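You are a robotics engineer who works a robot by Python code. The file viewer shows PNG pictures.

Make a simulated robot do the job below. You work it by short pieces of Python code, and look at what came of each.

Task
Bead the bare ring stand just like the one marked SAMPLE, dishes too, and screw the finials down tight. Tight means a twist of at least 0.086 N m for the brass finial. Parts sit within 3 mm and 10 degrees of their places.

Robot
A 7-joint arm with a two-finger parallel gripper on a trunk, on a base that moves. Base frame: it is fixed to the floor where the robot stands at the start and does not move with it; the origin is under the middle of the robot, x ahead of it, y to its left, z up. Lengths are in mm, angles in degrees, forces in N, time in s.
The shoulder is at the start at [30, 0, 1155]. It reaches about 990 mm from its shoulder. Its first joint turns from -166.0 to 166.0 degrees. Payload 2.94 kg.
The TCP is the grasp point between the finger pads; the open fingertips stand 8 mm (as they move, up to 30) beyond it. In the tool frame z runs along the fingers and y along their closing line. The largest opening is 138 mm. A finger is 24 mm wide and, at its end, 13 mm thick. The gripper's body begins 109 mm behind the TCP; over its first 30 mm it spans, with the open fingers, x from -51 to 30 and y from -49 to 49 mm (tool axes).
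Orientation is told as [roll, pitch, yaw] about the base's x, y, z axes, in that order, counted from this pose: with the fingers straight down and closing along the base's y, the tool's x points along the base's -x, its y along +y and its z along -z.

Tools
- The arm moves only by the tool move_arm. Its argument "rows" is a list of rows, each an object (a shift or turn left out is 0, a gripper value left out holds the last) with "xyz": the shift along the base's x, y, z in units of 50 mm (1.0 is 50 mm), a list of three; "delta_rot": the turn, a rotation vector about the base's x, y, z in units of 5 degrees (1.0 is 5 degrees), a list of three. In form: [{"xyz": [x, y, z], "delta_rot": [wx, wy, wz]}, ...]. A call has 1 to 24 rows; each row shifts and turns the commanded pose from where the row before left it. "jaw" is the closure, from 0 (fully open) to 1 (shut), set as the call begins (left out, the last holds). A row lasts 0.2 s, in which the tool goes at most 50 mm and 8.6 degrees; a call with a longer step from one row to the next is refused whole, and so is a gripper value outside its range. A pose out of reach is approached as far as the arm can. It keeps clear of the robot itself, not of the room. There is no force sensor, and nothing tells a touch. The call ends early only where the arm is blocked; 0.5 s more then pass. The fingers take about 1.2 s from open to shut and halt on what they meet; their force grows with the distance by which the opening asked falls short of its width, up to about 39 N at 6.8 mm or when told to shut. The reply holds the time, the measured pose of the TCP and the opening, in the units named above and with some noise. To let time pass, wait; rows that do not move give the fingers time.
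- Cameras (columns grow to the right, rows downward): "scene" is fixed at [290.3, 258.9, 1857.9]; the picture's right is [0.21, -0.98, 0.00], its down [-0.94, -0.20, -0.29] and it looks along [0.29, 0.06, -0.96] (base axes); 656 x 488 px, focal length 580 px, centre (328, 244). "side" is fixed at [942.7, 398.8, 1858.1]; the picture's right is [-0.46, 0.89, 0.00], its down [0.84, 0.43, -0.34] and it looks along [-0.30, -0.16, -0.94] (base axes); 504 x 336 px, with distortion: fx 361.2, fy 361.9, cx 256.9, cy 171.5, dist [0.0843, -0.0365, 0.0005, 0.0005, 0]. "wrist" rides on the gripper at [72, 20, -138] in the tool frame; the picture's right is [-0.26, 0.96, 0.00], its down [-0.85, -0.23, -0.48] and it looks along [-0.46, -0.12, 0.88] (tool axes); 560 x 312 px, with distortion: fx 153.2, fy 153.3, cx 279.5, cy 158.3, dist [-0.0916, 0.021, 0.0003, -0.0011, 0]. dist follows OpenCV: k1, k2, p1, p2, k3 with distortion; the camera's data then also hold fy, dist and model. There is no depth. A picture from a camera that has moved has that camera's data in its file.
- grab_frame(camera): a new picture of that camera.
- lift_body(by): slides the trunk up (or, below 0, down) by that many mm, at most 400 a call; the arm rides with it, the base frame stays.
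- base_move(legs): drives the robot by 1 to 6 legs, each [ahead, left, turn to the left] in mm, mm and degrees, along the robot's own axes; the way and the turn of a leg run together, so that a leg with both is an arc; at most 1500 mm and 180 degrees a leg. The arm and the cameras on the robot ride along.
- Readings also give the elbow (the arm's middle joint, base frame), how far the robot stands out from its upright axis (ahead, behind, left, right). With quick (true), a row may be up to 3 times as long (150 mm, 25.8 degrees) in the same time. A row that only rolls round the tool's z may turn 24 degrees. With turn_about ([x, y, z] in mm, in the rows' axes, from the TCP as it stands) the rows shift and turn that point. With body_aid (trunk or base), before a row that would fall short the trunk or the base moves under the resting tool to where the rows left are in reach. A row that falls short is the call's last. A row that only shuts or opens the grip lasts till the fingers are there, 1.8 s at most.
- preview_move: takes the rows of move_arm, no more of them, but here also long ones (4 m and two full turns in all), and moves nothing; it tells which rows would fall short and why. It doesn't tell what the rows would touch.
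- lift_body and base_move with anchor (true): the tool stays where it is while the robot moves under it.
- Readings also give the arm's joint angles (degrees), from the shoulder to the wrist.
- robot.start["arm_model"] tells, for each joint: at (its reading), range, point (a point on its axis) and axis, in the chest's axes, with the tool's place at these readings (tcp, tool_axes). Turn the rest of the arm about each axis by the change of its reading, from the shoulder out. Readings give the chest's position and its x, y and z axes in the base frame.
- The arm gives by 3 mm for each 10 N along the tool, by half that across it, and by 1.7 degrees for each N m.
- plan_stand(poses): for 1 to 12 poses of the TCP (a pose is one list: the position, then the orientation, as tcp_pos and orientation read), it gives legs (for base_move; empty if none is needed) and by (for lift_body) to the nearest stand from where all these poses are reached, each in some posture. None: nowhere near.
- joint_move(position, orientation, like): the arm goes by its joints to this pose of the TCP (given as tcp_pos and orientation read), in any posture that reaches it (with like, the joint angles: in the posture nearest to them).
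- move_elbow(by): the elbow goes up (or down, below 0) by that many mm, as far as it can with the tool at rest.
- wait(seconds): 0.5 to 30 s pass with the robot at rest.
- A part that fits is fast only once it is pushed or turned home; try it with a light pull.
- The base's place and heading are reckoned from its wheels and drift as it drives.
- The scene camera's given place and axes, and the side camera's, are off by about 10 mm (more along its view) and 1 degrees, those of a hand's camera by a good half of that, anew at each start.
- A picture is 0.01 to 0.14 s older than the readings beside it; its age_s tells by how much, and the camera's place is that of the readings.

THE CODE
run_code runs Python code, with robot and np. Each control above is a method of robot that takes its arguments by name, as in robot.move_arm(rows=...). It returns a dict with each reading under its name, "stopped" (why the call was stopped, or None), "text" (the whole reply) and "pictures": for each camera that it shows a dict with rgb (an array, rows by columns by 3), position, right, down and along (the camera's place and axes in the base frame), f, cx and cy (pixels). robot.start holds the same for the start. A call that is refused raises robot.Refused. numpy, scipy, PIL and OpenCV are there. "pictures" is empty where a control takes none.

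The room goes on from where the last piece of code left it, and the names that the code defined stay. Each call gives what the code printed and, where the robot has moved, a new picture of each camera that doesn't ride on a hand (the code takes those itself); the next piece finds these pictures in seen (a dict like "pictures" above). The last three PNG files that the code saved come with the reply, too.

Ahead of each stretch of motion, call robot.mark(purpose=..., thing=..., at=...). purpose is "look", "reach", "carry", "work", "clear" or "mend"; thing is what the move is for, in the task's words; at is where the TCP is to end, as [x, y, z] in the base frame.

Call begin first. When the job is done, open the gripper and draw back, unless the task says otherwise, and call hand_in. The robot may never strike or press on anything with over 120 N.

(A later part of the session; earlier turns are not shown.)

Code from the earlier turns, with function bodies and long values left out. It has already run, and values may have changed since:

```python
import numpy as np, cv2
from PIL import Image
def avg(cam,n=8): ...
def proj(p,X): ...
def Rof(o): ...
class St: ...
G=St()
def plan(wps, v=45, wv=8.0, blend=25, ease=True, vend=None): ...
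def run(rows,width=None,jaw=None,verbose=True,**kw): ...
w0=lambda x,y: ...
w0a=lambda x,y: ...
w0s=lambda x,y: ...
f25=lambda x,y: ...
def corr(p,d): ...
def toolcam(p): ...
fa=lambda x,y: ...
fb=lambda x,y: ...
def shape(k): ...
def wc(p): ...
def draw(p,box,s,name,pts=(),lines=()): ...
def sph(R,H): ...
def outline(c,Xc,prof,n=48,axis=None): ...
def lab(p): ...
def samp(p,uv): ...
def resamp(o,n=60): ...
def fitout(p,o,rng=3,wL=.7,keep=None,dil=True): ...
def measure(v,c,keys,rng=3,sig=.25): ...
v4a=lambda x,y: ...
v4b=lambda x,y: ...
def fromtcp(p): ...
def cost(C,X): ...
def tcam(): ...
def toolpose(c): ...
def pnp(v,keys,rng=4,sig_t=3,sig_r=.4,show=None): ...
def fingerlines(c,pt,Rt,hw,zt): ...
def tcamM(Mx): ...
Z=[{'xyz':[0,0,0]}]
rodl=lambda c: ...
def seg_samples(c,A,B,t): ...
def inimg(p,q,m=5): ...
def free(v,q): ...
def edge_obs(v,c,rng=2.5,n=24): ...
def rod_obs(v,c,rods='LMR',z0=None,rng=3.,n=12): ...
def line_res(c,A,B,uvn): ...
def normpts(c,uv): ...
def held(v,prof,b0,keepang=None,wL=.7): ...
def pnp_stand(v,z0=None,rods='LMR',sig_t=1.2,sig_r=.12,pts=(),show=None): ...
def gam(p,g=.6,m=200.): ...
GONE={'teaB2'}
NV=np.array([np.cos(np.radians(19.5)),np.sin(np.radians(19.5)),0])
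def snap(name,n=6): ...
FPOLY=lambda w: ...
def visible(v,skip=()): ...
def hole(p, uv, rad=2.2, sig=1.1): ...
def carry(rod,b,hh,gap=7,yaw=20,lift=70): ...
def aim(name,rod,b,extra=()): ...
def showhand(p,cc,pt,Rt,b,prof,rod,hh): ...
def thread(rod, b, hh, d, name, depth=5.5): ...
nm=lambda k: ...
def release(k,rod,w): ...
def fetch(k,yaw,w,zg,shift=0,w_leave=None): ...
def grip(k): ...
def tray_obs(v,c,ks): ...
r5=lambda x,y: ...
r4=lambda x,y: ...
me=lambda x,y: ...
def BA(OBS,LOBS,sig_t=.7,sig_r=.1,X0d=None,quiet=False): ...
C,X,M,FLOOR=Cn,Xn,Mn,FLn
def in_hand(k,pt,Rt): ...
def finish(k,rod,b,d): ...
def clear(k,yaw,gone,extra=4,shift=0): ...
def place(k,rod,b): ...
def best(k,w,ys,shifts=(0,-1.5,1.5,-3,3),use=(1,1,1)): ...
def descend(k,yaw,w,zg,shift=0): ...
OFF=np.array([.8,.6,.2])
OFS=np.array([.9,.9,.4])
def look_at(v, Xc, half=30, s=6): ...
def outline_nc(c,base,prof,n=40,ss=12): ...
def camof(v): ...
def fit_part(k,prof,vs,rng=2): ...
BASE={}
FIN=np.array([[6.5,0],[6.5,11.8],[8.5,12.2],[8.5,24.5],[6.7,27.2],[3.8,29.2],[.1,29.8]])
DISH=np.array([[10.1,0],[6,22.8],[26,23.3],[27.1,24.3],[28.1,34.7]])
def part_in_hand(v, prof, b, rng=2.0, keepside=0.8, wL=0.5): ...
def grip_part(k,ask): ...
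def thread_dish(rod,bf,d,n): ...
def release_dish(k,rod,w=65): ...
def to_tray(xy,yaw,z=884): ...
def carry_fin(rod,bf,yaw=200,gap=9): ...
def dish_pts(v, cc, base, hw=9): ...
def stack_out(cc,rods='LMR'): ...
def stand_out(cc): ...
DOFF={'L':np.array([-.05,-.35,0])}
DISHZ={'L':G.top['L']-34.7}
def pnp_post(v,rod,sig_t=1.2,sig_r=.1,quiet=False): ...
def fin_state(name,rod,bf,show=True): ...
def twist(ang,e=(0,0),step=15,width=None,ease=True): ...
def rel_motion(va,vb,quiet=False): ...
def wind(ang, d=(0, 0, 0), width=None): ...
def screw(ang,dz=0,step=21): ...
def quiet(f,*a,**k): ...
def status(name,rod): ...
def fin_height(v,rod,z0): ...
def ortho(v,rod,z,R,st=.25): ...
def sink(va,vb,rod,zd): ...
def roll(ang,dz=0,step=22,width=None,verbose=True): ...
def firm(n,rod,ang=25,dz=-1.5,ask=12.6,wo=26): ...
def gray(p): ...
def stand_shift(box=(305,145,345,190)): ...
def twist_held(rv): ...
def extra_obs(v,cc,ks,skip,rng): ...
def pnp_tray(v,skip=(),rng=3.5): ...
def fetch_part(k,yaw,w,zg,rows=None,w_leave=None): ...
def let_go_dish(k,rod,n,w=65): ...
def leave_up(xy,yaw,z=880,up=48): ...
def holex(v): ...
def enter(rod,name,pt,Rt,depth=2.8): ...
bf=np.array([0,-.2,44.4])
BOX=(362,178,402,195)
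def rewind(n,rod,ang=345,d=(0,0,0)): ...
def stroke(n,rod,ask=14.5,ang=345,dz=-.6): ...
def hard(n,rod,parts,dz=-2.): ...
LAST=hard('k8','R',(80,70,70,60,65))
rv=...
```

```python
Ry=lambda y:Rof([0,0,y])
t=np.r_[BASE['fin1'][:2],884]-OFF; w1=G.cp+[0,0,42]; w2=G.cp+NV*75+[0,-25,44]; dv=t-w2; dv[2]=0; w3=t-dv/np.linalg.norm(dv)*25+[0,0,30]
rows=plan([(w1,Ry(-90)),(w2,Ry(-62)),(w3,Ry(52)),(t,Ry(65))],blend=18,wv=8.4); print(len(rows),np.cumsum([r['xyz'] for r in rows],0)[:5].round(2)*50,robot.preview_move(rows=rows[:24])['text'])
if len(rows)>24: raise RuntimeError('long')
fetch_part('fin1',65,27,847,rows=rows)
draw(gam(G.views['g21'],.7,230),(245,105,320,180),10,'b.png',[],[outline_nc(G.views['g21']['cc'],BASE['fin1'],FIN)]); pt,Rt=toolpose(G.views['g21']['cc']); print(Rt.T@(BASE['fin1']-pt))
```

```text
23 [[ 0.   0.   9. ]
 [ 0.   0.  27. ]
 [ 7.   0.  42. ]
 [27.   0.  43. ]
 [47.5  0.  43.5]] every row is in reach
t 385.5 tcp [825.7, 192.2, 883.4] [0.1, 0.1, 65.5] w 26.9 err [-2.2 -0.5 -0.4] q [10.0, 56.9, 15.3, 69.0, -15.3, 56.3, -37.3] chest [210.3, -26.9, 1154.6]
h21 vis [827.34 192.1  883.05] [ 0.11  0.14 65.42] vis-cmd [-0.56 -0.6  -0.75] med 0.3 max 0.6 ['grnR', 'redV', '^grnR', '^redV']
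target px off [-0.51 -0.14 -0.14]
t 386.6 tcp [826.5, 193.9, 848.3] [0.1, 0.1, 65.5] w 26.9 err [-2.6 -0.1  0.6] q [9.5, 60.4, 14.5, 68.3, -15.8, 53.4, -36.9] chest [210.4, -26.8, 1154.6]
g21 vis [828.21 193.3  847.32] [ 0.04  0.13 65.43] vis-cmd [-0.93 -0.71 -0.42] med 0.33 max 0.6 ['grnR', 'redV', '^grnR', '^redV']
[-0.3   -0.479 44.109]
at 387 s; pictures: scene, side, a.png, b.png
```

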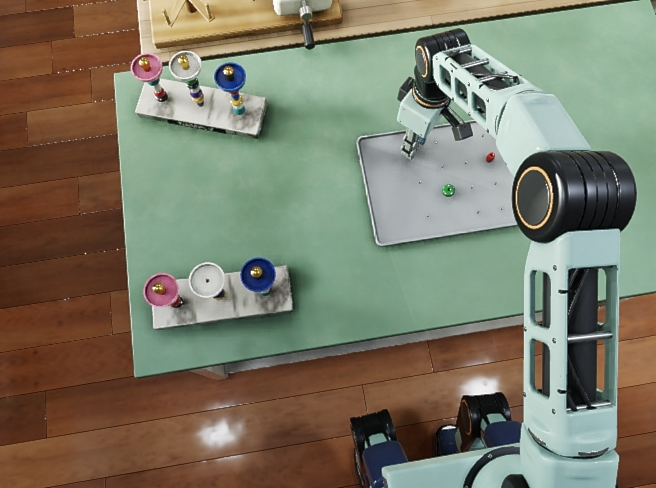

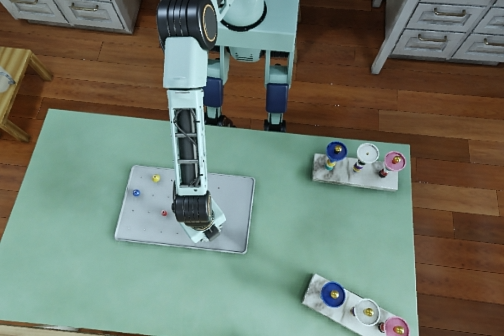

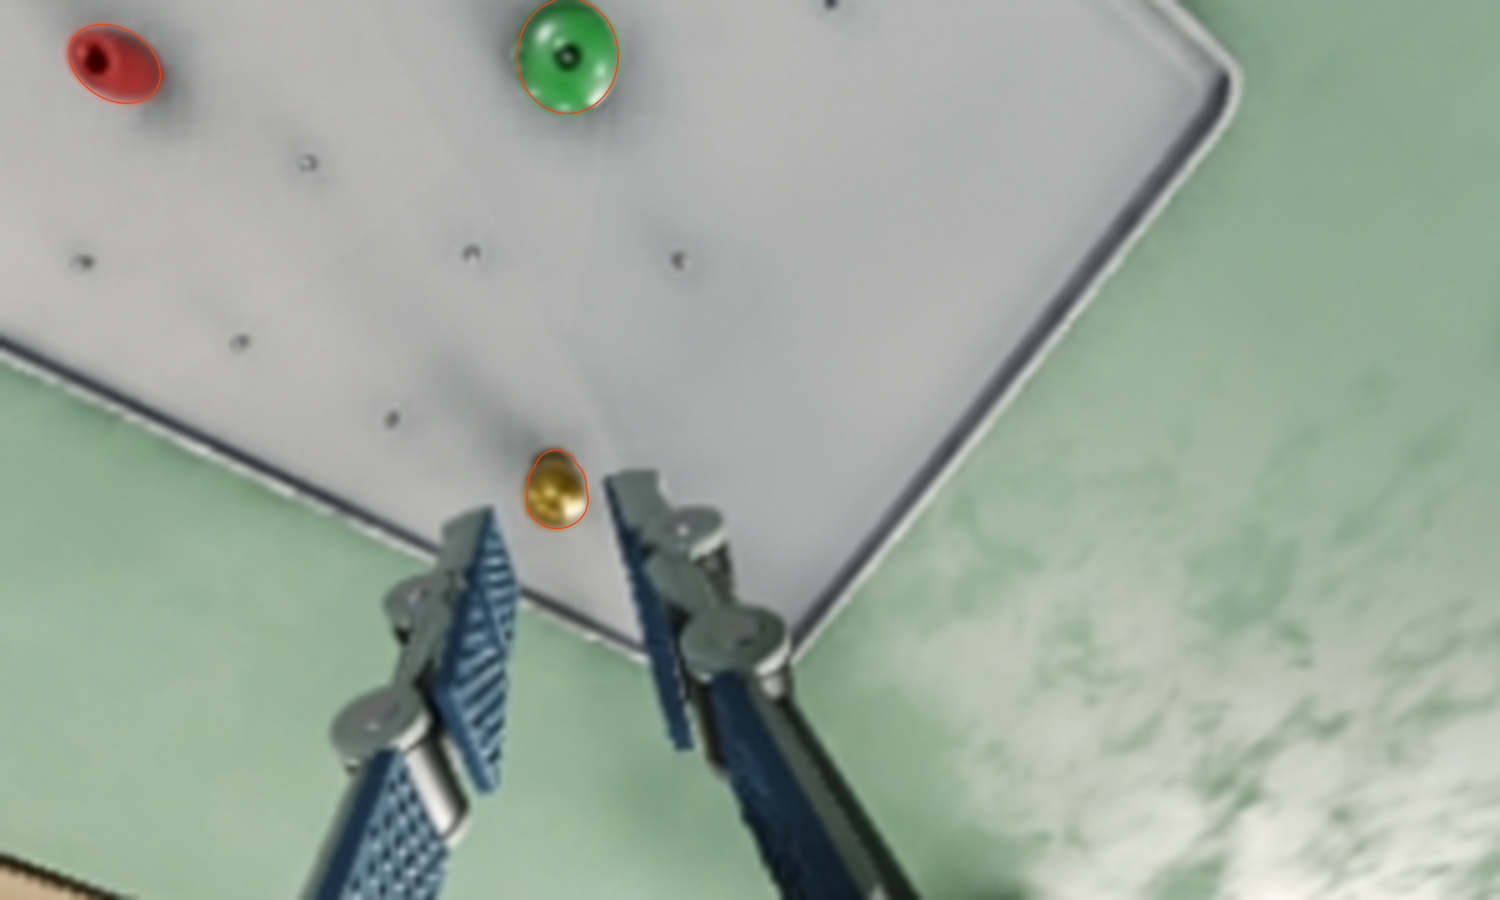

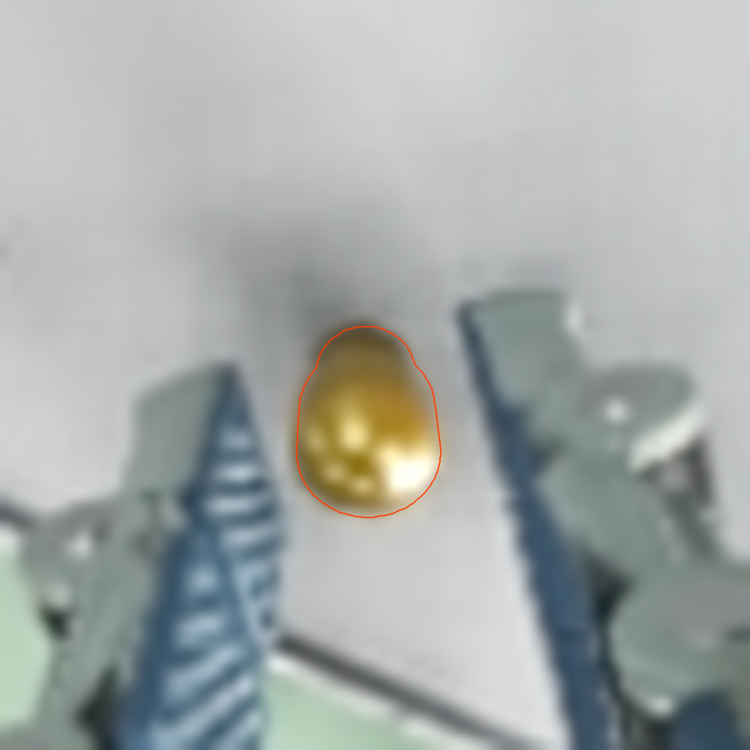

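```python
b,bo,bc=grip_part('fin1',13.5); print(b,bo,bc)
if abs(G.r['width']-18)>.8: raise RuntimeError('width')
bf=np.array([(b[0]+bo[0]+bc[0])/3,-.2,b[2]]); print(bf)
robot.mark(purpose='carry',thing='brass finial',at=[465,486,997])
t=X['rodM_top']+[0,0,9]-Ry(238)@bf-OFS; w=t+NV*55+[0,-12,16]; w2=t+[0,0,14]
rows=plan([(G.cp+[0,0,22],Ry(65)),(G.cp+[0,0,70],Ry(80)),(w,Ry(222)),(w2,Ry(236)),(t,Ry(238))],blend=16,wv=8.55,v=48); print(len(rows),robot.preview_move(rows=rows[:24])['text']); run(rows)
p,cc,pt,Rt=fin_state('m0','M',bf); print(G.r["joints allow a turn about the tool's z of"])
draw(p,(130,20,430,220),5,'c.png',[o[2] for o in p['lobs']]+[proj(cc,X['rodM_top'])[0]],[outline_nc(cc,np.r_[X['rod%s_top'%r][:2],DISHZ[r]]+DOFF[r],DISH) for r in 'LMR'])
```

```text
t 387.3 tcp [826.5, 193.9, 848.4] [0.1, 0.1, 65.5] w 18.0 err [-2.6 -0.1  0.7] q [9.5, 60.4, 14.5, 68.3, -15.9, 53.3, -36.9] chest [210.3, -26.8, 1154.6]
c21 vis [828.17 193.32 847.67] [ 0.01  0.13 65.45] vis-cmd [-0.97 -0.7  -0.08] med 0.28 max 0.3 ['grnR', 'redV', '^grnR', '^redV']
foot in hand, map [-0.3  -0.5  44.45]
g21 outline in hand [ 0.03 -0.89 44.45] dil -0.11
c21 outline in hand [ 0.22 -0.26 44.45] dil -0.16
[-0.303 -0.2   44.452] [ 0.032 -0.895 44.452] [ 0.225 -0.259 44.452]
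[-0.016 -0.2   44.452]
23 every row is in reach
t 392.3 tcp [463.8, 486.0, 1012.9] [-0.2, -0.2, -121.5] w 18.0 err [-0.8  0.6  2.1] q [-8.9, 47.7, 57.6, 86.2, -41.5, 69.5, -144.5] chest [212.4, -25.8, 1154.6]
m0 vis [ 465.6   486.72 1012.54] [  -0.21   -0.2  -121.52] vis-cmd [0.97 1.28 1.75] dyaw 0.48 rms 0.18 15 dish res [[0.0, -0.1]]
m0 outline in hand [ 0.29 -0.03 44.45] dil -0.1
  foot - rod top [-0.16  0.34 10.35] foot above dish floor 17.69 q7 -144.5 w 18.0
[360.0, -40.0]
at 392 s; pictures: scene, side, b.png, a.png, c.png
```

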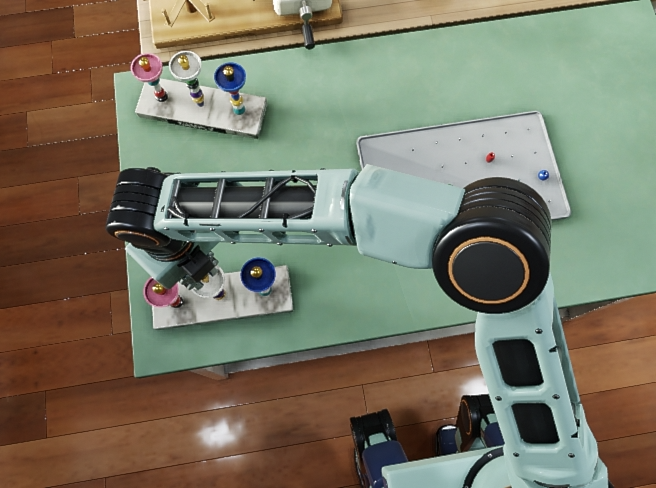

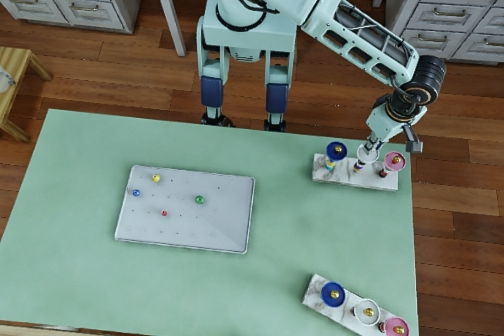

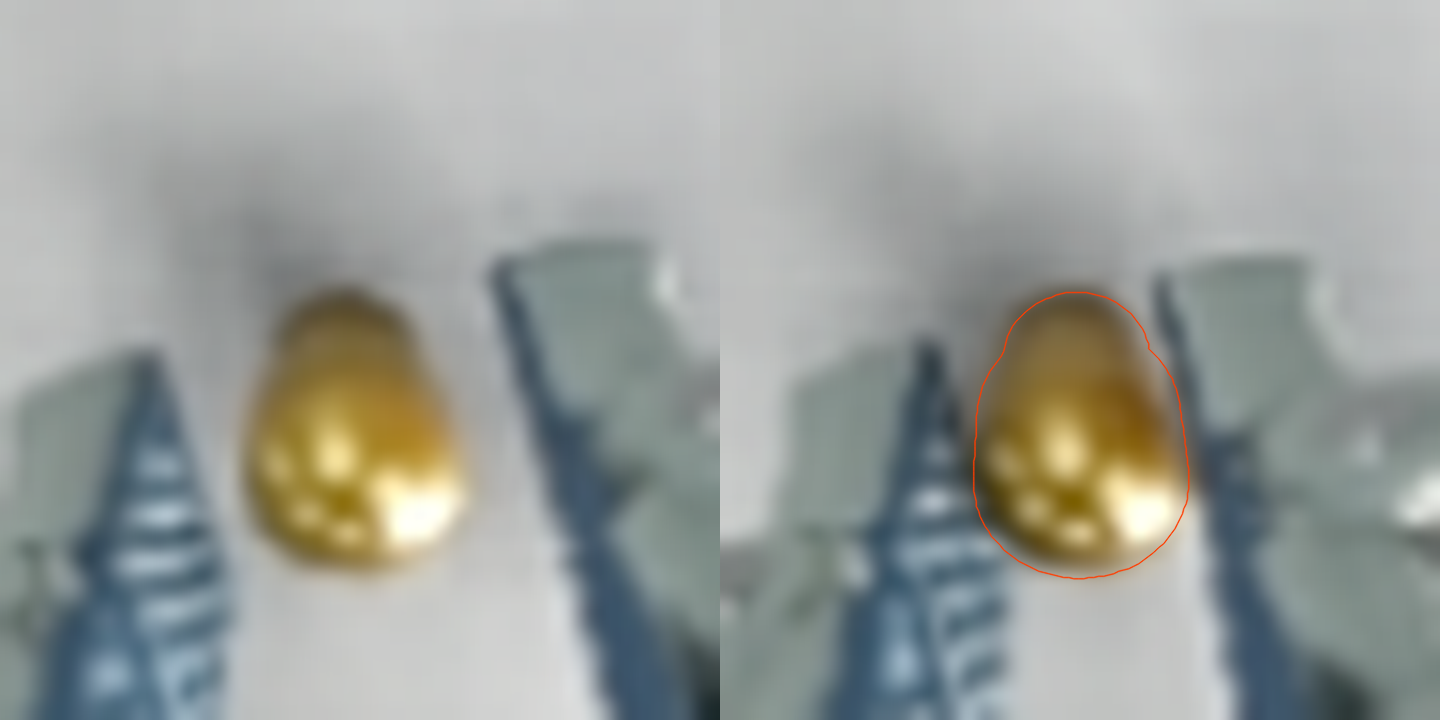

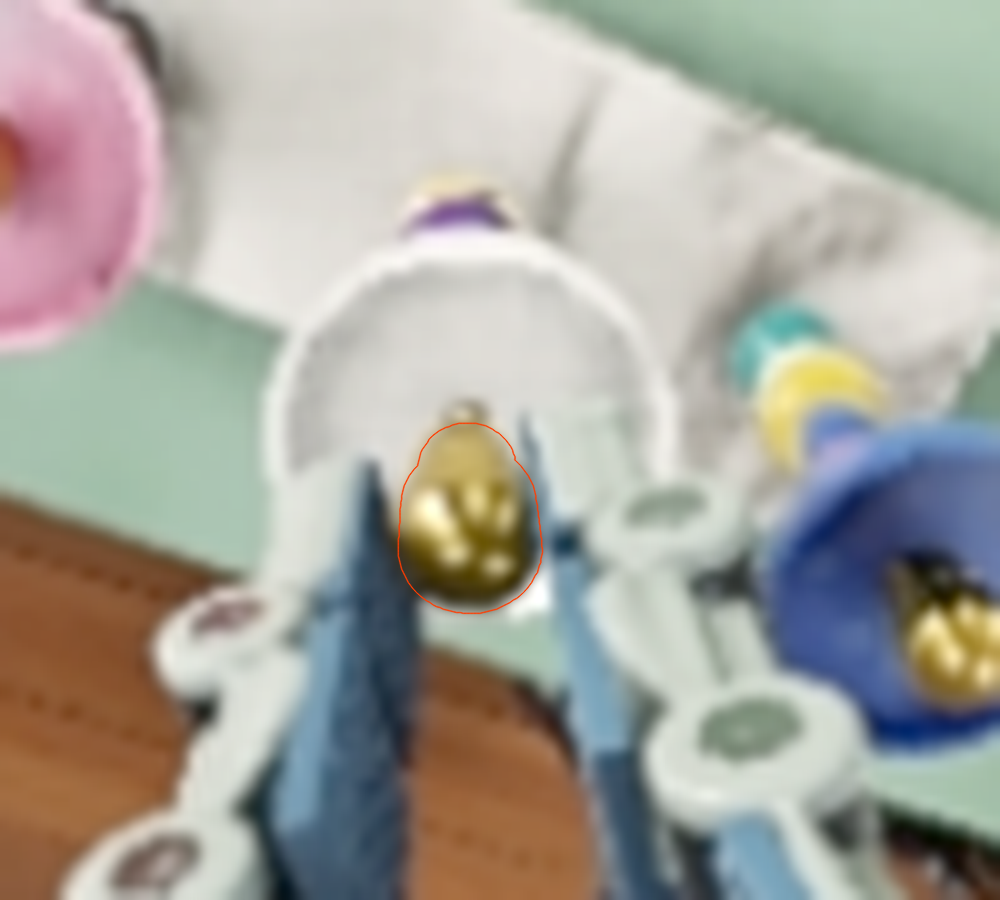

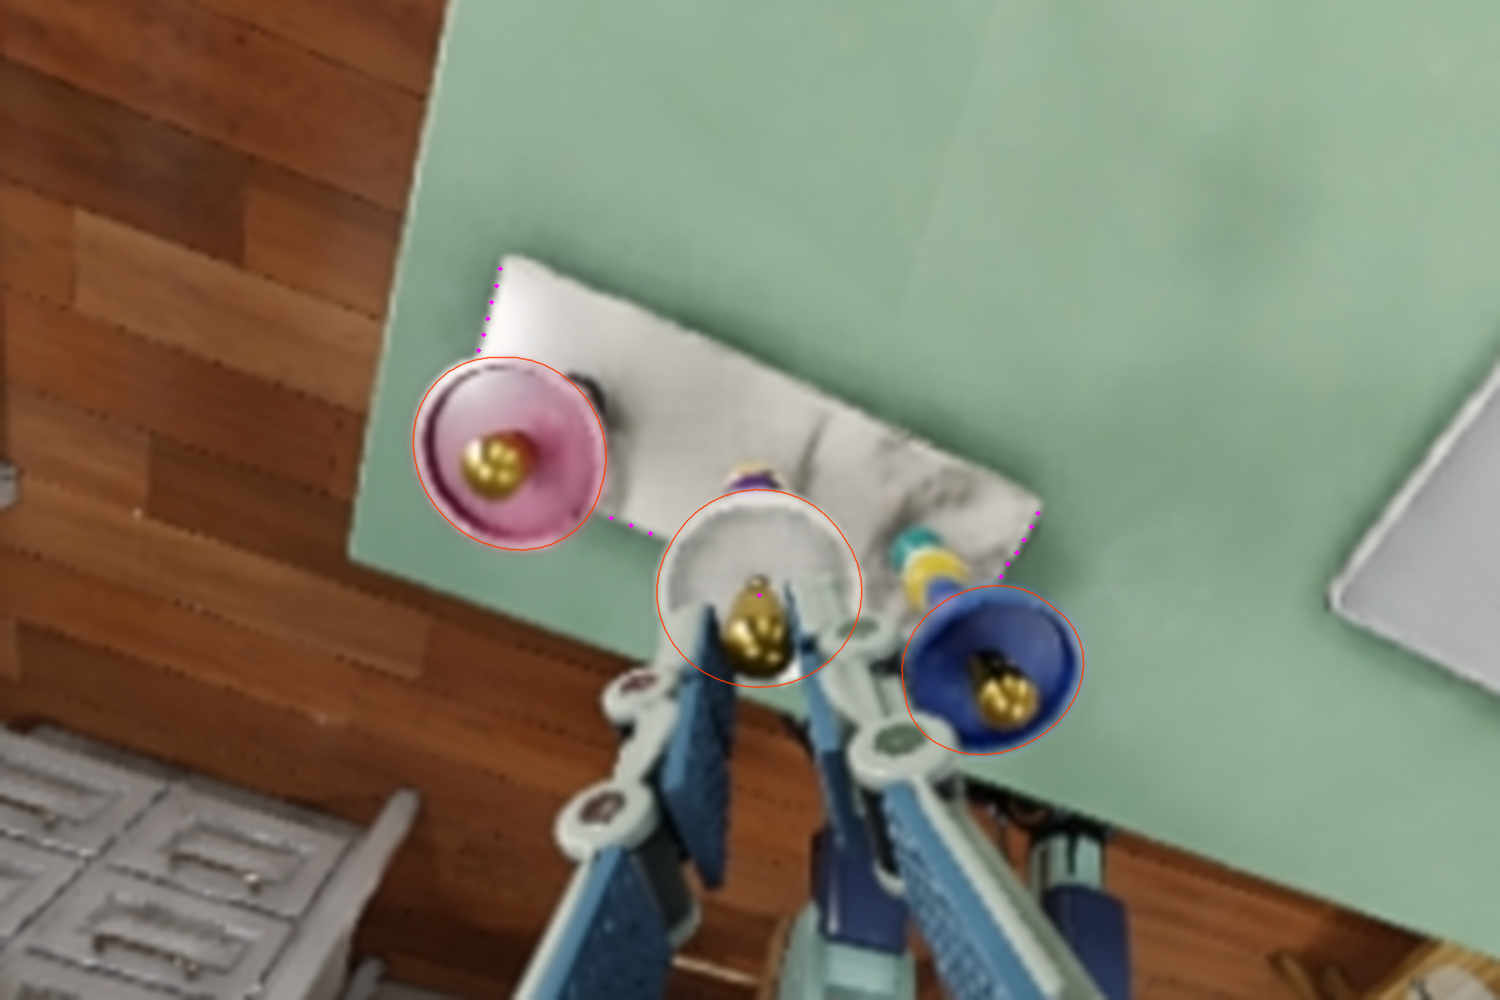

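```python
bf=np.array([.1,-.15,44.45]); p,cc,pt,Rt=enter('M','m1',pt,Rt,3.0)
```

```text
t 393.6 tcp [463.2, 484.2, 999.4] [-0.2, -0.1, -121.6] w 18.0 err [-1.5 -0.8  2. ] q [-9.0, 48.3, 56.9, 87.3, -42.3, 67.9, -143.8] chest [212.4, -25.8, 1154.6]
m1 vis [465.39 486.04 999.7 ] [  -0.18   -0.07 -121.65] vis-cmd [0.71 1.01 2.26] dyaw 0.35 rms 0.18 15 dish res [[-0.1, -0.2]]
m1 outline in hand [ 0.15 -0.06 44.45] dil -0.15
  foot - rod top [-0.19 -0.2  -2.48] foot above dish floor 4.85 q7 -143.8 w 18.0
at 394 s; pictures: scene, side, a.png
```

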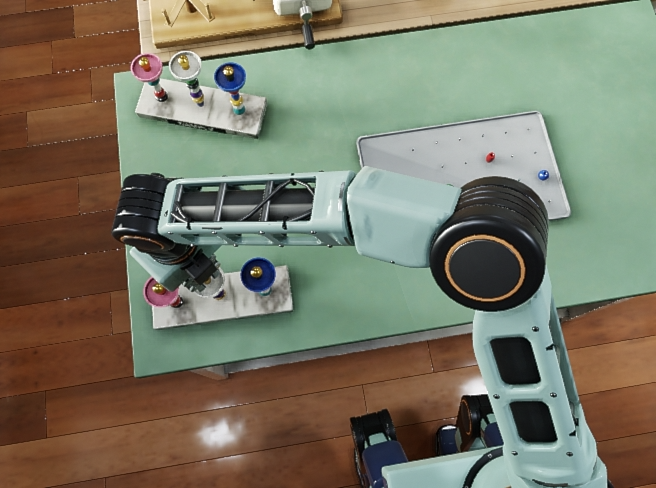

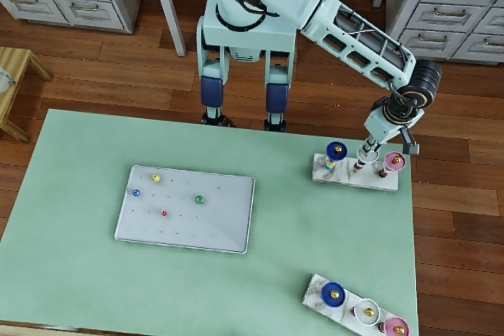

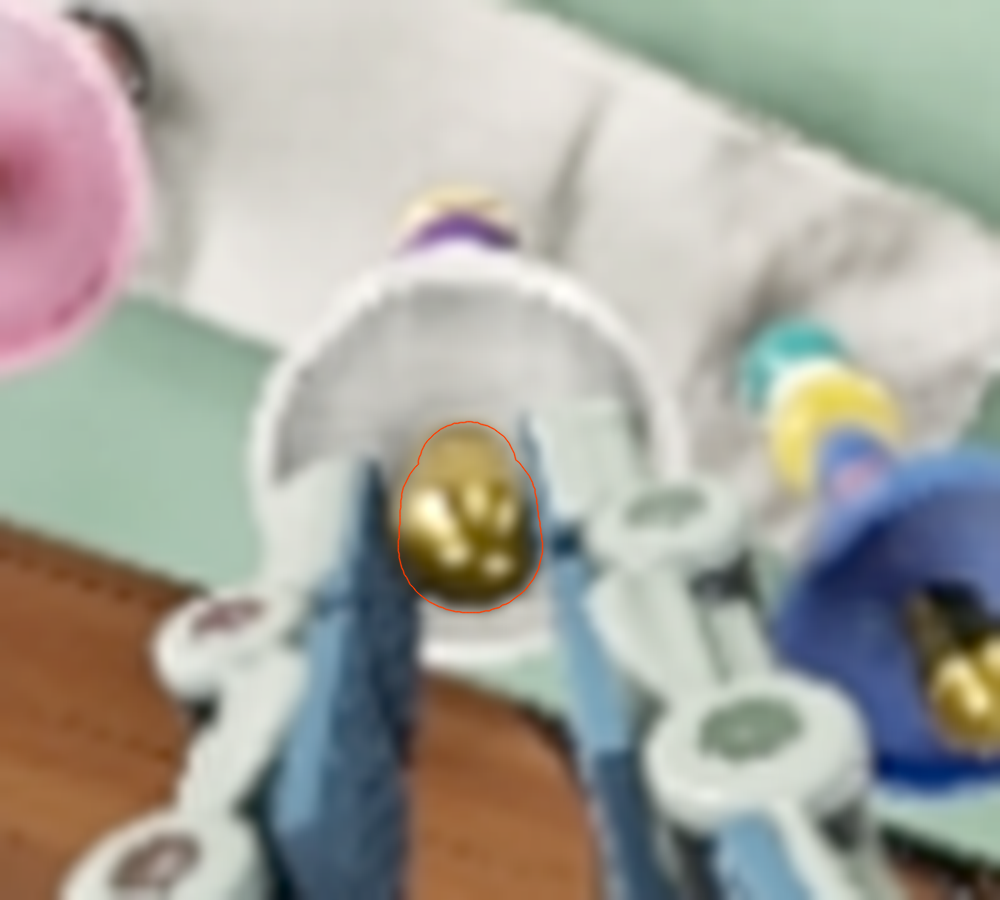

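```python
def roll(ang,dz=0,step=22,width=None,verbose=True):
    s=np.sign(ang); end=[8,3,1,.5]; rest=abs(ang)-8-sum(end); n=int(np.ceil(rest/step)); a=[8]+[rest/n]*n+end
    rows=[{'delta_rot':[0,0,float(s*x/5)]} for x in a]; rows[0]['xyz']=[0,0,dz/50]
    return run(rows,width=width,verbose=verbose)
robot.mark(purpose='work',thing='brass finial',at=[465,486,995])
SIDE0=gray(avg('side',6)); BOX=(308,162,336,188)
run(plan([(G.cp+[.1,.1,-2.3],G.cR)]),verbose=False); status('m2','M')
roll(-218); dv,dr,pt=status('m3','M'); print('foot below rod top',round(957.8-(pt[2]-44.4),2),(pt-X['rodM_top'])[:2].round(2),stand_shift(BOX))
if np.hypot(*(pt-X['rodM_top'])[:2])>1.5: raise RuntimeError('off')
roll(-122,-.3); dv,dr,pt=status('m4','M'); print('foot below rod top',round(957.8-(pt[2]-44.4),2),(pt-X['rodM_top'])[:2].round(2),stand_shift(BOX),G.r["joints allow a turn about the tool's z of"])
draw(gam(G.views['m4'],.7,230),(235,95,335,185),10,'a.png',[],[outline_nc(tcam(),bf,FIN*[1,-1])])
```

```text
m2 yaw -122 lag vis 0.74 read 0.74 z 997.68 vis-cmd [0.77 1.23 2.54] tilt [-0.03  0.15] fin [ 0.19 -0.11] w 18.0 n 15 q7 -143.8
t 397.2 tcp [463.8, 485.7, 998.1] [0.3, -0.3, 20.8] w 18.0 err [-1.   0.6  3. ] q [-38.0, 35.3, 9.6, 87.7, -6.6, 57.1, 49.8] chest [212.3, -25.6, 1154.3]
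m3 yaw 20 lag vis 0.81 read 0.73 z 996.66 vis-cmd [0.26 1.4  1.53] tilt [ 0.3  -0.23] fin [0.36 0.15] w 18.0 n 39 q7 49.8
foot below rod top 5.54 [-0.31  0.1 ] [ 0.013 -0.008]
t 399.5 tcp [462.7, 484.7, 997.3] [0.1, 0.4, -101.3] w 18.0 err [-2.1 -0.4  2.5] q [-57.3, 36.2, -18.1, 87.7, 12.5, 57.8, 158.2] chest [212.5, -25.8, 1154.3]
m4 yaw -102 lag vis 0.74 read 0.74 z 996.86 vis-cmd [0.3  1.3  2.03] tilt [0.12 0.33] fin [0.23 0.  ] w 18.0 n 13 q7 158.2
foot below rod top 5.34 [-0.27 -0.  ] [0.012 0.031] [40.0, -360.0]
at 399 s; pictures: scene, side, a.png
```

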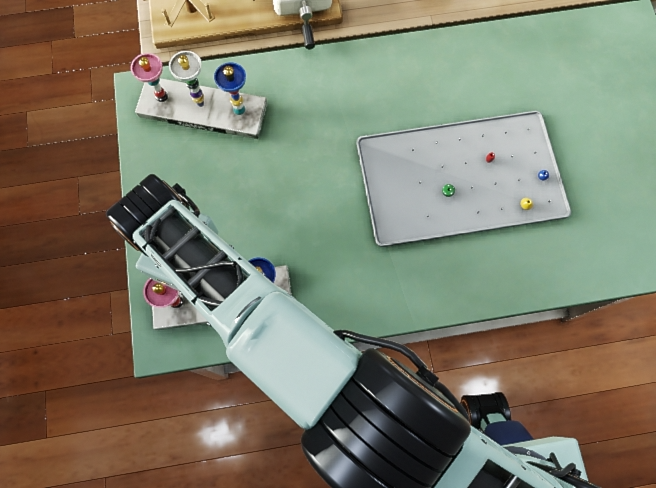

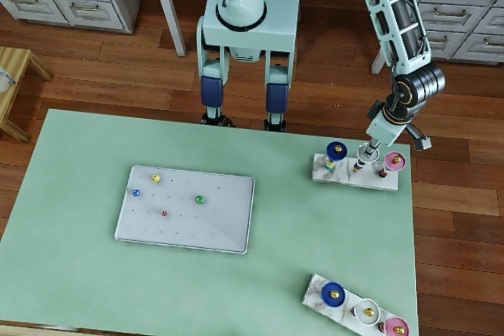

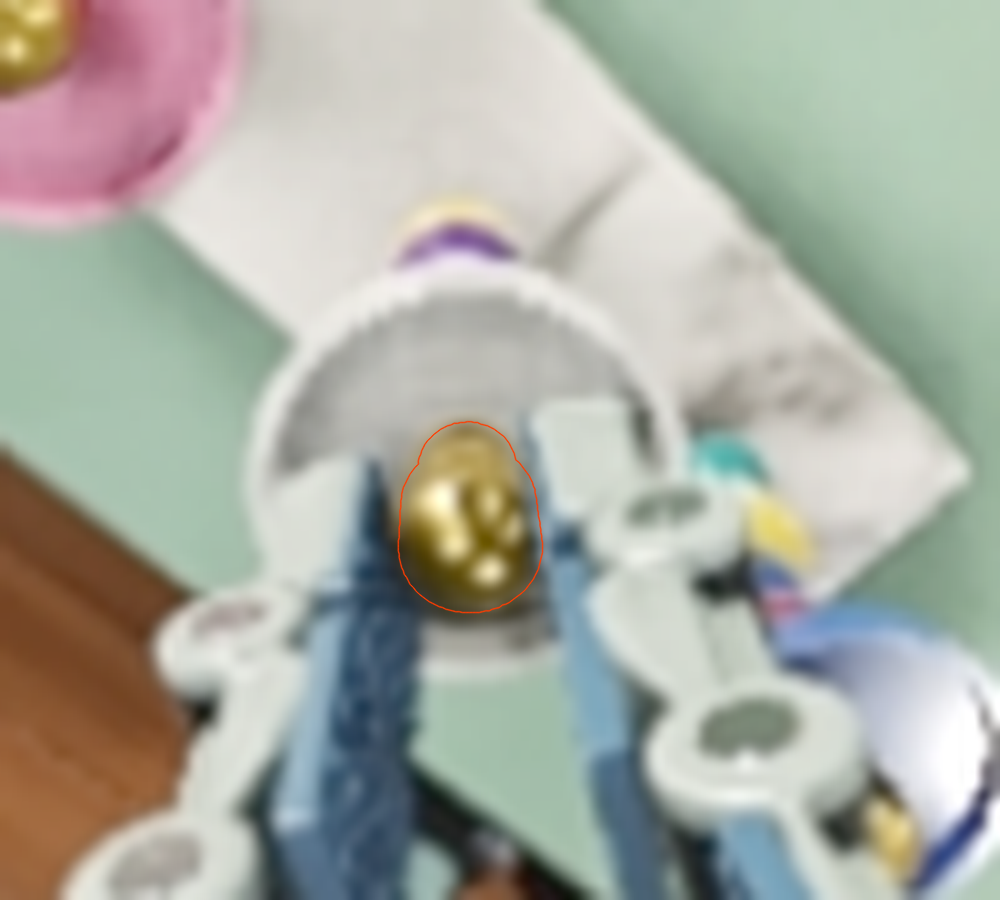

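```python
rewind('m5','M',345,(0,0,.3)); sink('m4','m5o','M',DISHZ['M']); rel_motion('m4','m5o'); stroke('m5','M',dz=-1.3); sink('m4','m5e','M',DISHZ['M'])
rewind('m6','M',345,(0,0,.5)); rel_motion('m5e','m6o'); sink('m5o','m6o','M',DISHZ['M']); sink('m5w','m6w','M',DISHZ['M']); stroke('m6','M',dz=-.9); sink('m5e','m6e','M',DISHZ['M']); sink('m4','m6e','M',DISHZ['M'])
draw(gam(G.views['m6e'],.7,230),(235,95,335,185),10,'a.png',[],[outline_nc(tcam(),bf,FIN*[1,-1])])
```

```text
t 403.7 tcp [464.0, 484.7, 996.2] [0.0, 0.2, -116.2] w 25.1 err [-0.8 -0.4  1.1] q [-8.8, 48.6, 57.0, 87.7, -42.9, 67.5, -148.8] chest [212.3, -25.9, 1155.0]
m5w yaw -117 lag vis 0.81 read 0.81 z 997.26 vis-cmd [0.72 0.47 2.12] tilt [0.02 0.16] fin [ 1.3  -0.72] w 25.1 n 16 q7 -148.8
  rod - tcp [-0.15  0.83]
m4 m5o rim [0.24 0.17] dome [0.29 0.21] finial dz -0.11 side -0.04
m4 -> m5o moved [-0.5  -0.71 -0.25] turned [-0.334  0.02  -0.179] n 8578 res 0.0073
m5g yaw -117 lag vis 0.87 read 0.87 z 996.71 vis-cmd [0.36 0.77 1.58] tilt [-0.08  0.12] fin [ 0.96 -0.31] w 18.1 n 16 q7 -148.8
m5e yaw -102 lag vis 0.67 read 0.66 z 995.57 vis-cmd [0.24 0.71 1.74] tilt [0.17 0.19] fin [ 0.57 -0.13] w 18.1 n 13 q7 158.6
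  stand [0. 0.] t 408.7
m4 m5e rim [0.09 0.11] dome [0.22 0.4 ] finial dz -0.66 side -0.00
t 412.9 tcp [464.8, 485.8, 996.0] [-0.1, 0.1, -115.9] w 25.1 err [0.  0.7 1.7] q [-8.7, 49.0, 57.6, 87.6, -43.5, 67.8, -148.7] chest [212.3, -25.9, 1154.8]
m6w yaw -117 lag vis 1.05 read 1.04 z 996.29 vis-cmd [0.64 0.93 1.96] tilt [-0.02  0.14] fin [ 0.71 -0.22] w 25.1 n 16 q7 -148.7
  rod - tcp [-0.07  0.37]
m5e -> m6o moved [-0.03 -0.09 -0.03] turned [-0.007 -0.008 -0.265] n 8601 res 0.008
m5o m6o rim [-0.05  0.11] dome [0.12 0.47] finial dz -0.81 side -0.01
m5w m6w rim [0.05 0.07] dome [0.23 0.27] finial dz -0.56 side -0.01
m6g yaw -117 lag vis 0.76 read 0.76 z 995.94 vis-cmd [0.26 1.06 1.61] tilt [0.06 0.06] fin [ 0.74 -0.16] w 18.0 n 16 q7 -148.4
m6e yaw -102 lag vis 0.97 read 0.97 z 995.12 vis-cmd [0.45 1.02 1.69] tilt [-0.1   0.15] fin [0.42 0.03] w 18.0 n 13 q7 157.7
  stand [-0.  -0.1] t 417.9
m5e m6e rim [0.12 0.13] dome [0.19 0.4 ] finial dz -0.56 side 0.04
m4 m6e rim [0.23 0.22] dome [0.42 0.8 ] finial dz -1.27 side 0.06
at 418 s; pictures: scene, side, a.png
```

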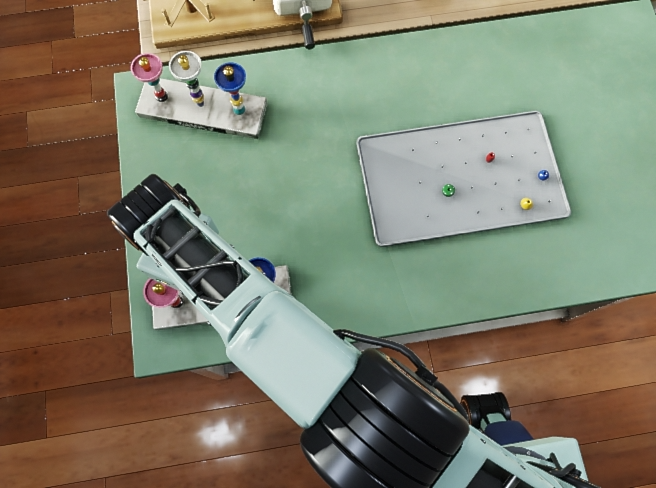

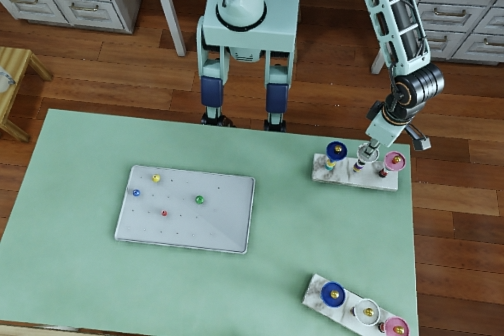

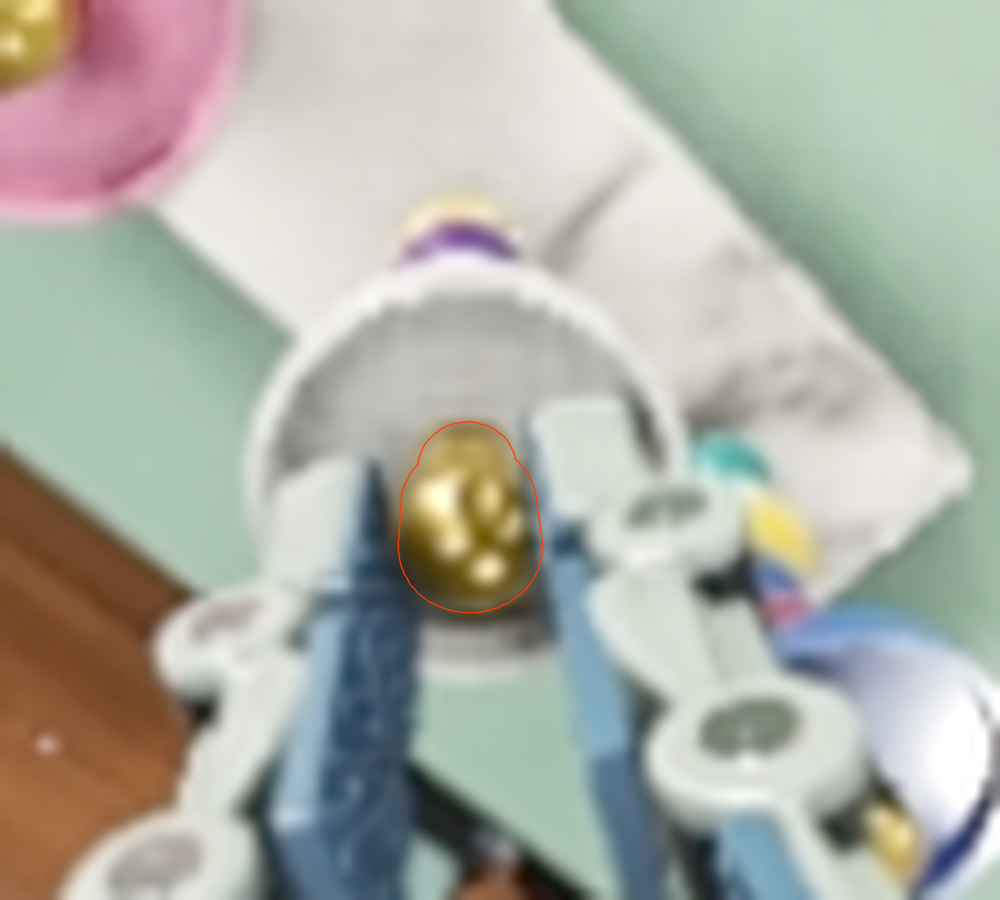

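```python
rewind('m7','M',345,(0,0,.2)); sink('m6o','m7o','M',DISHZ['M']); stroke('m7','M',dz=-.6); sink('m6e','m7e','M',DISHZ['M']); sink('m5e','m7e','M',DISHZ['M'])
rewind('m8','M',345,(0,0,.5)); sink('m7o','m8o','M',DISHZ['M']); sink('m7w','m8w','M',DISHZ['M'])
draw(gam(G.views['m8w'],.7,230),(235,95,335,185),10,'a.png',[],[outline_nc(tcam(),bf,FIN*[1,-1])])
```

```text
t 422.1 tcp [464.1, 486.0, 994.4] [0.2, 0.1, -116.0] w 25.4 err [-0.7  0.9  0.8] q [-8.6, 49.2, 57.8, 87.5, -43.9, 68.0, -148.4] chest [211.3, -26.3, 1154.0]
m7w yaw -117 lag vis 0.94 read 0.94 z 995.65 vis-cmd [1.02 1.39 2.02] tilt [0.18 0.17] fin [ 0.28 -0.59] w 25.4 n 16 q7 -148.4
  rod - tcp [-0.45 -0.09]
m6o m7o rim [0.03 0.02] dome [0.15 0.16] finial dz -0.36 side -0.05
m7g yaw -117 lag vis 0.95 read 0.95 z 995.29 vis-cmd [0.45 0.99 1.66] tilt [0.22 0.1 ] fin [ 0.63 -0.09] w 18.3 n 16 q7 -148.3
m7e yaw -102 lag vis 0.99 read 0.99 z 994.25 vis-cmd [0.42 1.12 1.22] tilt [0.05 0.2 ] fin [0.27 0.02] w 18.3 n 13 q7 157.7
  stand [-0.1 -0.1] t 427.1
m6e m7e rim [0.01 0.07] dome [0.14 0.35] finial dz -0.62 side -0.00
m5e m7e rim [0.08 0.15] dome [0.33 0.73] finial dz -1.30 side 0.01
t 431.2 tcp [462.2, 484.1, 995.5] [0.2, 0.1, -116.0] w 25.4 err [-2.6 -1.   2. ] q [-8.7, 49.1, 57.6, 87.7, -43.8, 67.8, -148.5] chest [211.5, -25.8, 1155.4]
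m8w yaw -117 lag vis 1.03 read 1.02 z 995.58 vis-cmd [0.22 0.48 2.05] tilt [0.17 0.12] fin [ 1.5  -0.34] w 25.4 n 16 q7 -148.5
  rod - tcp [0.35 0.82]
m7o m8o rim [0.02 0.11] dome [0.12 0.39] finial dz -0.61 side 0.02
m7w m8w rim [-0.12 -0.25] dome [0.13 0.02] finial dz -0.76 side -0.02
at 431 s; pictures: scene, side, a.png
```

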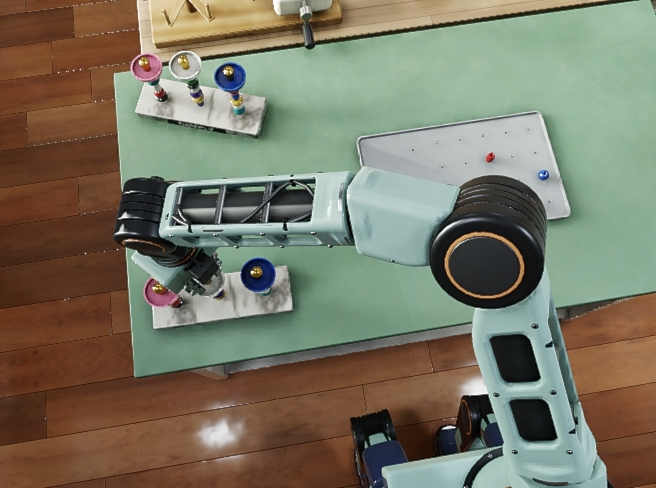

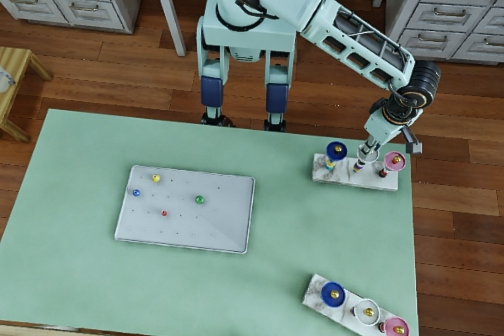

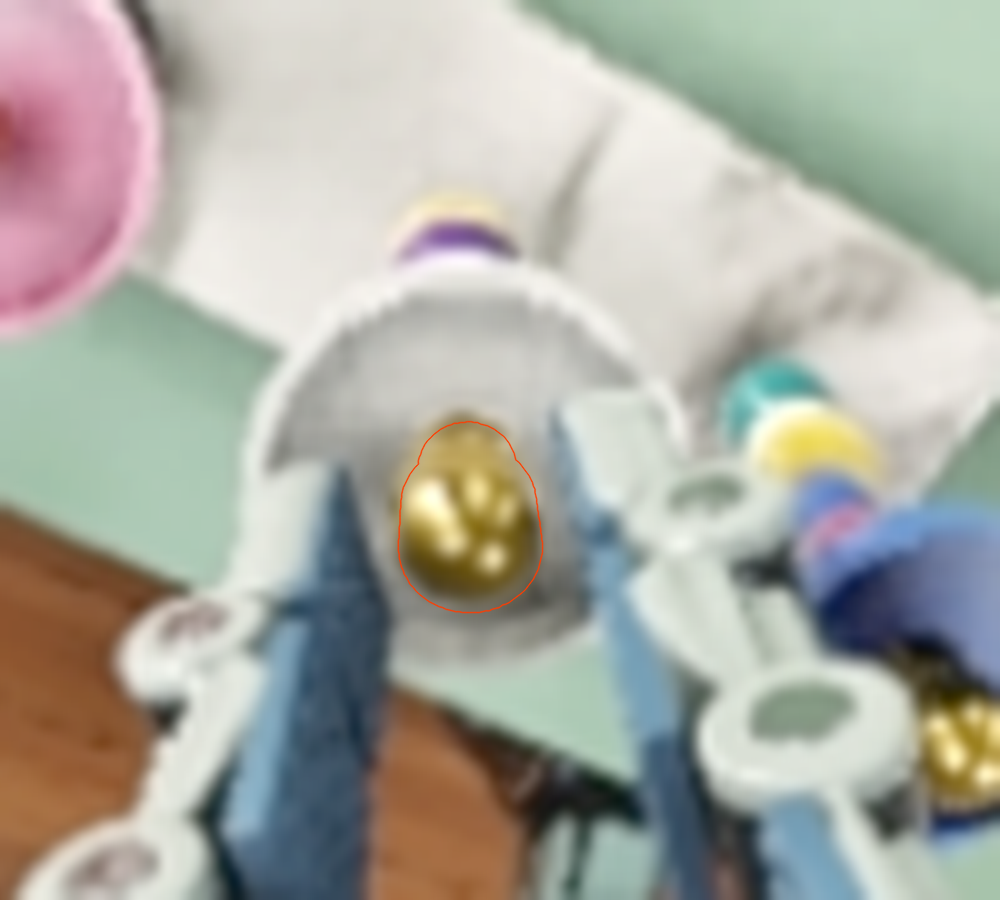

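```python
run(plan([(G.cp+[.3,.6,0],G.cR)]),verbose=False)
LAST=hard('m8','M',(55,35,35,50,80,90),dz=-3.5); sink('m7e',LAST,'M',DISHZ['M']); sink('m6e',LAST,'M',DISHZ['M']); rel_motion('m7e',LAST); print(G.views['m7e']['cmd'],G.cp)
draw(gam(G.views[LAST],.7,230),(235,95,335,185),10,'a.png',[],[outline_nc(tcam(),bf,FIN*[1,-1])])
```

```text
m8g yaw -117 lag vis 0.83 read 0.83 z 995.5 vis-cmd [0.31 1.11 1.96] tilt [0.16 0.02] fin [0.58 0.05] w 17.8 n 16 q7 -148.4
m8_0 yaw -172 lag vis 1.01 read 1.01 z 994.37 vis-cmd [0.14 0.28 4.34] tilt [0.06 0.17] fin [0.43 0.17] w 17.8 n 13 q7 -99.5
  stand [ 0.  -0.1] read z 5.2
m8_1 yaw 153 lag vis 1.19 read 1.14 z 993.54 vis-cmd [-0.5   0.19  3.51] tilt [-0.11 -0.04] fin [0.49 0.02] w 17.8 n 35 q7 -68.9
  stand [ 0. -0.] read z 6.4
m8_2 yaw 118 lag vis 1.14 read 1.14 z 993.01 vis-cmd [ 0.23 -0.43  2.97] tilt [0.05 0.04] fin [-0.76 -0.39] w 17.8 n 21 q7 -38.0
  stand [-0.  -0.1] read z 3.0
m8_3 yaw 68 lag vis 1.29 read 1.25 z 992.45 vis-cmd [-0.28 -0.08  2.41] tilt [-0.   -0.17] fin [-1.08 -0.06] w 17.8 n 39 q7 6.7
  stand [-0.1 -0.2] read z 3.1
m8_4 yaw -12 lag vis 1.14 read 1.11 z 991.42 vis-cmd [-0.5   1.29  1.38] tilt [ 0.19 -0.03] fin [-1.45 -0.16] w 17.8 n 40 q7 77.7
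  stand [-0.1 -0.2] read z 2.5
m8_5 yaw -102 lag vis 1.27 read 1.26 z 991.72 vis-cmd [0.11 1.13 1.68] tilt [0.05 0.03] fin [-1.   -0.18] w 17.8 n 13 q7 157.2
  stand [-0.1 -0.1] read z 2.4
m7e m8_5 rim [-0.06  0.19] dome [-0.04  0.23] finial dz -0.09 side -0.00
m6e m8_5 rim [-0.09  0.24] dome [0.08 0.55] finial dz -0.72 side -0.03
m7e -> m8_5 moved [-0.29  0.35 -2.63] turned [-0.086 -0.006  0.354] n 8576 res 0.0099
[464.788 485.133 993.034] [465.088 485.733 990.034]
at 443 s; pictures: scene, side, a.png
```

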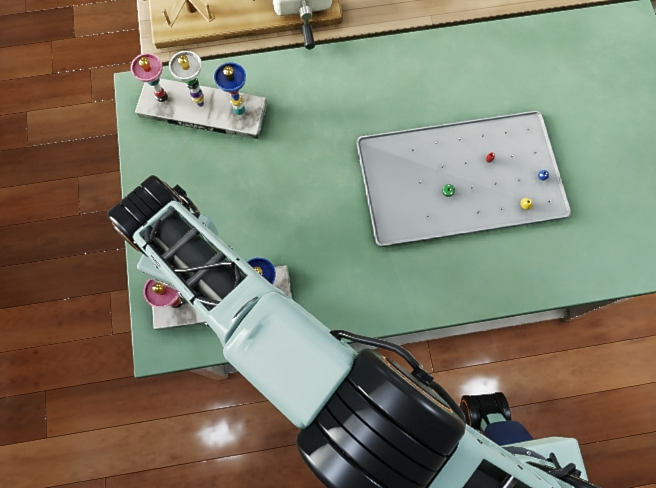

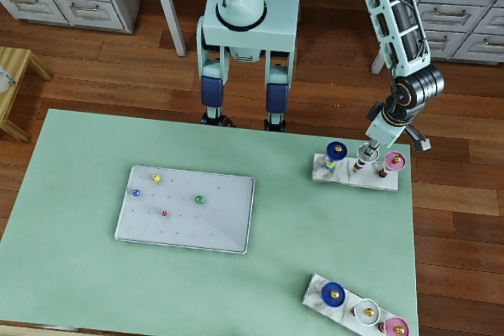

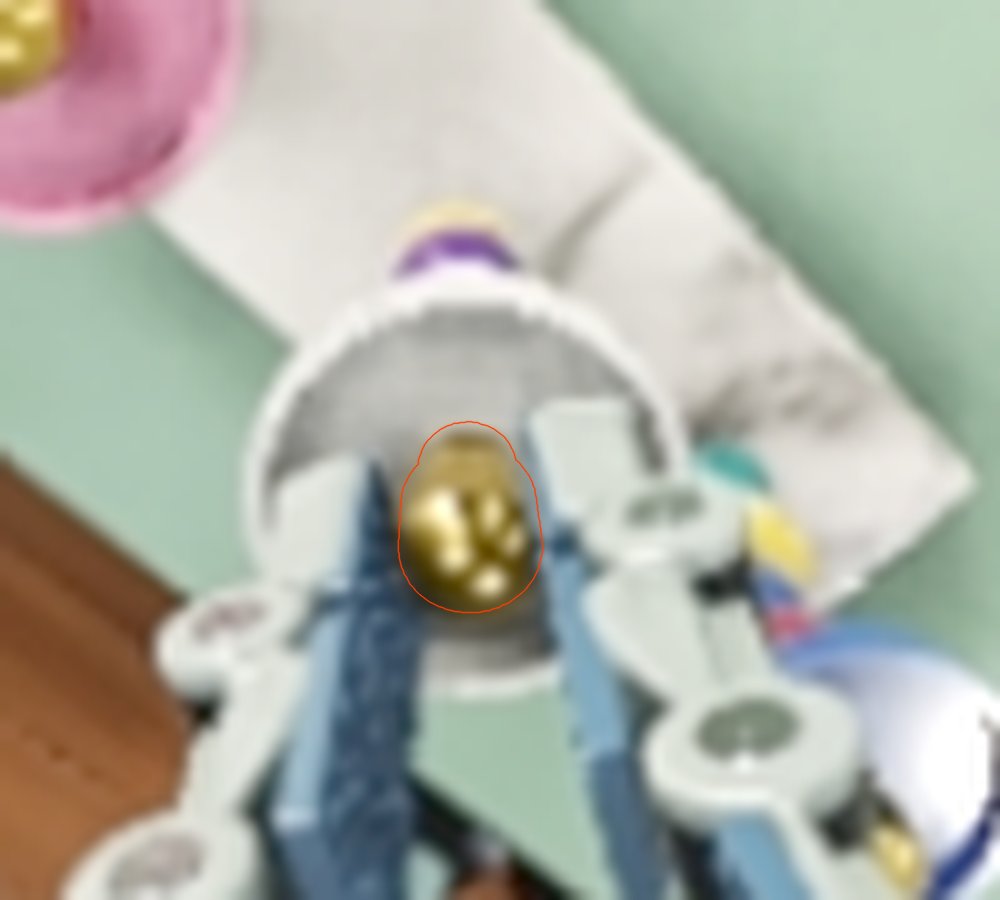

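```python
robot.mark(purpose='clear',thing='ring stand',at=[635,450,1085])
run(Z,width=27); snap('m9o',10); m,rv=rel_motion(LAST,'m9o'); twist_held(rv); sink('m8o','m9o','M',DISHZ['M'])
rows=plan([(G.cp+[0,0,55],Ry(-95)),(np.array([635,450,1085.]),Ry(-50))],blend=22); print(len(rows),robot.preview_move(rows=rows)['text'])
run(rows,width=90)
p=snap('end',12); Image.fromarray(p['rgb']).resize((1680,936),Image.LANCZOS).save('a.png')
s=avg('side',12); sc=avg('scene',12)
Image.fromarray(np.hstack([draw(s,(295,130,425,200),6,None),draw(s,(295,266,425,336),6,None)])).save('b.png')
Image.fromarray(np.hstack([draw(sc,(130,245,300,340),5,None),draw(sc,(115,45,285,140),5,None)])).save('c.png')
```

```text
t 443.1 tcp [463.4, 485.1, 992.4] [0.0, 0.0, -101.2] w 26.8 err [-1.7 -0.6  2.4] q [-57.7, 36.9, -18.8, 87.7, 13.2, 57.6, 157.7] chest [211.5, -25.8, 1155.4]
m8_5 -> m9o moved [-0.09 -0.06  0.  ] turned [ 0.016  0.012 -0.694] n 8593 res 0.0092
spring -0.694 deg, tilt coupling -0.013 -> twist about 0.400 N m
m8o m9o rim [ 0.2  -0.09] dome [0.25 0.01] finial dz -0.24 side -0.01
9 every row is in reach
t 445.5 tcp [634.5, 450.7, 1086.5] [-0.1, 0.0, -49.1] w 90.1 err [-0.5  0.7  1.5] q [-34.0, 41.3, -10.2, 62.0, 6.9, 77.3, 95.0] chest [211.6, -25.8, 1155.4]
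at 446 s; pictures: scene, side, a.png, b.png, c.png
```

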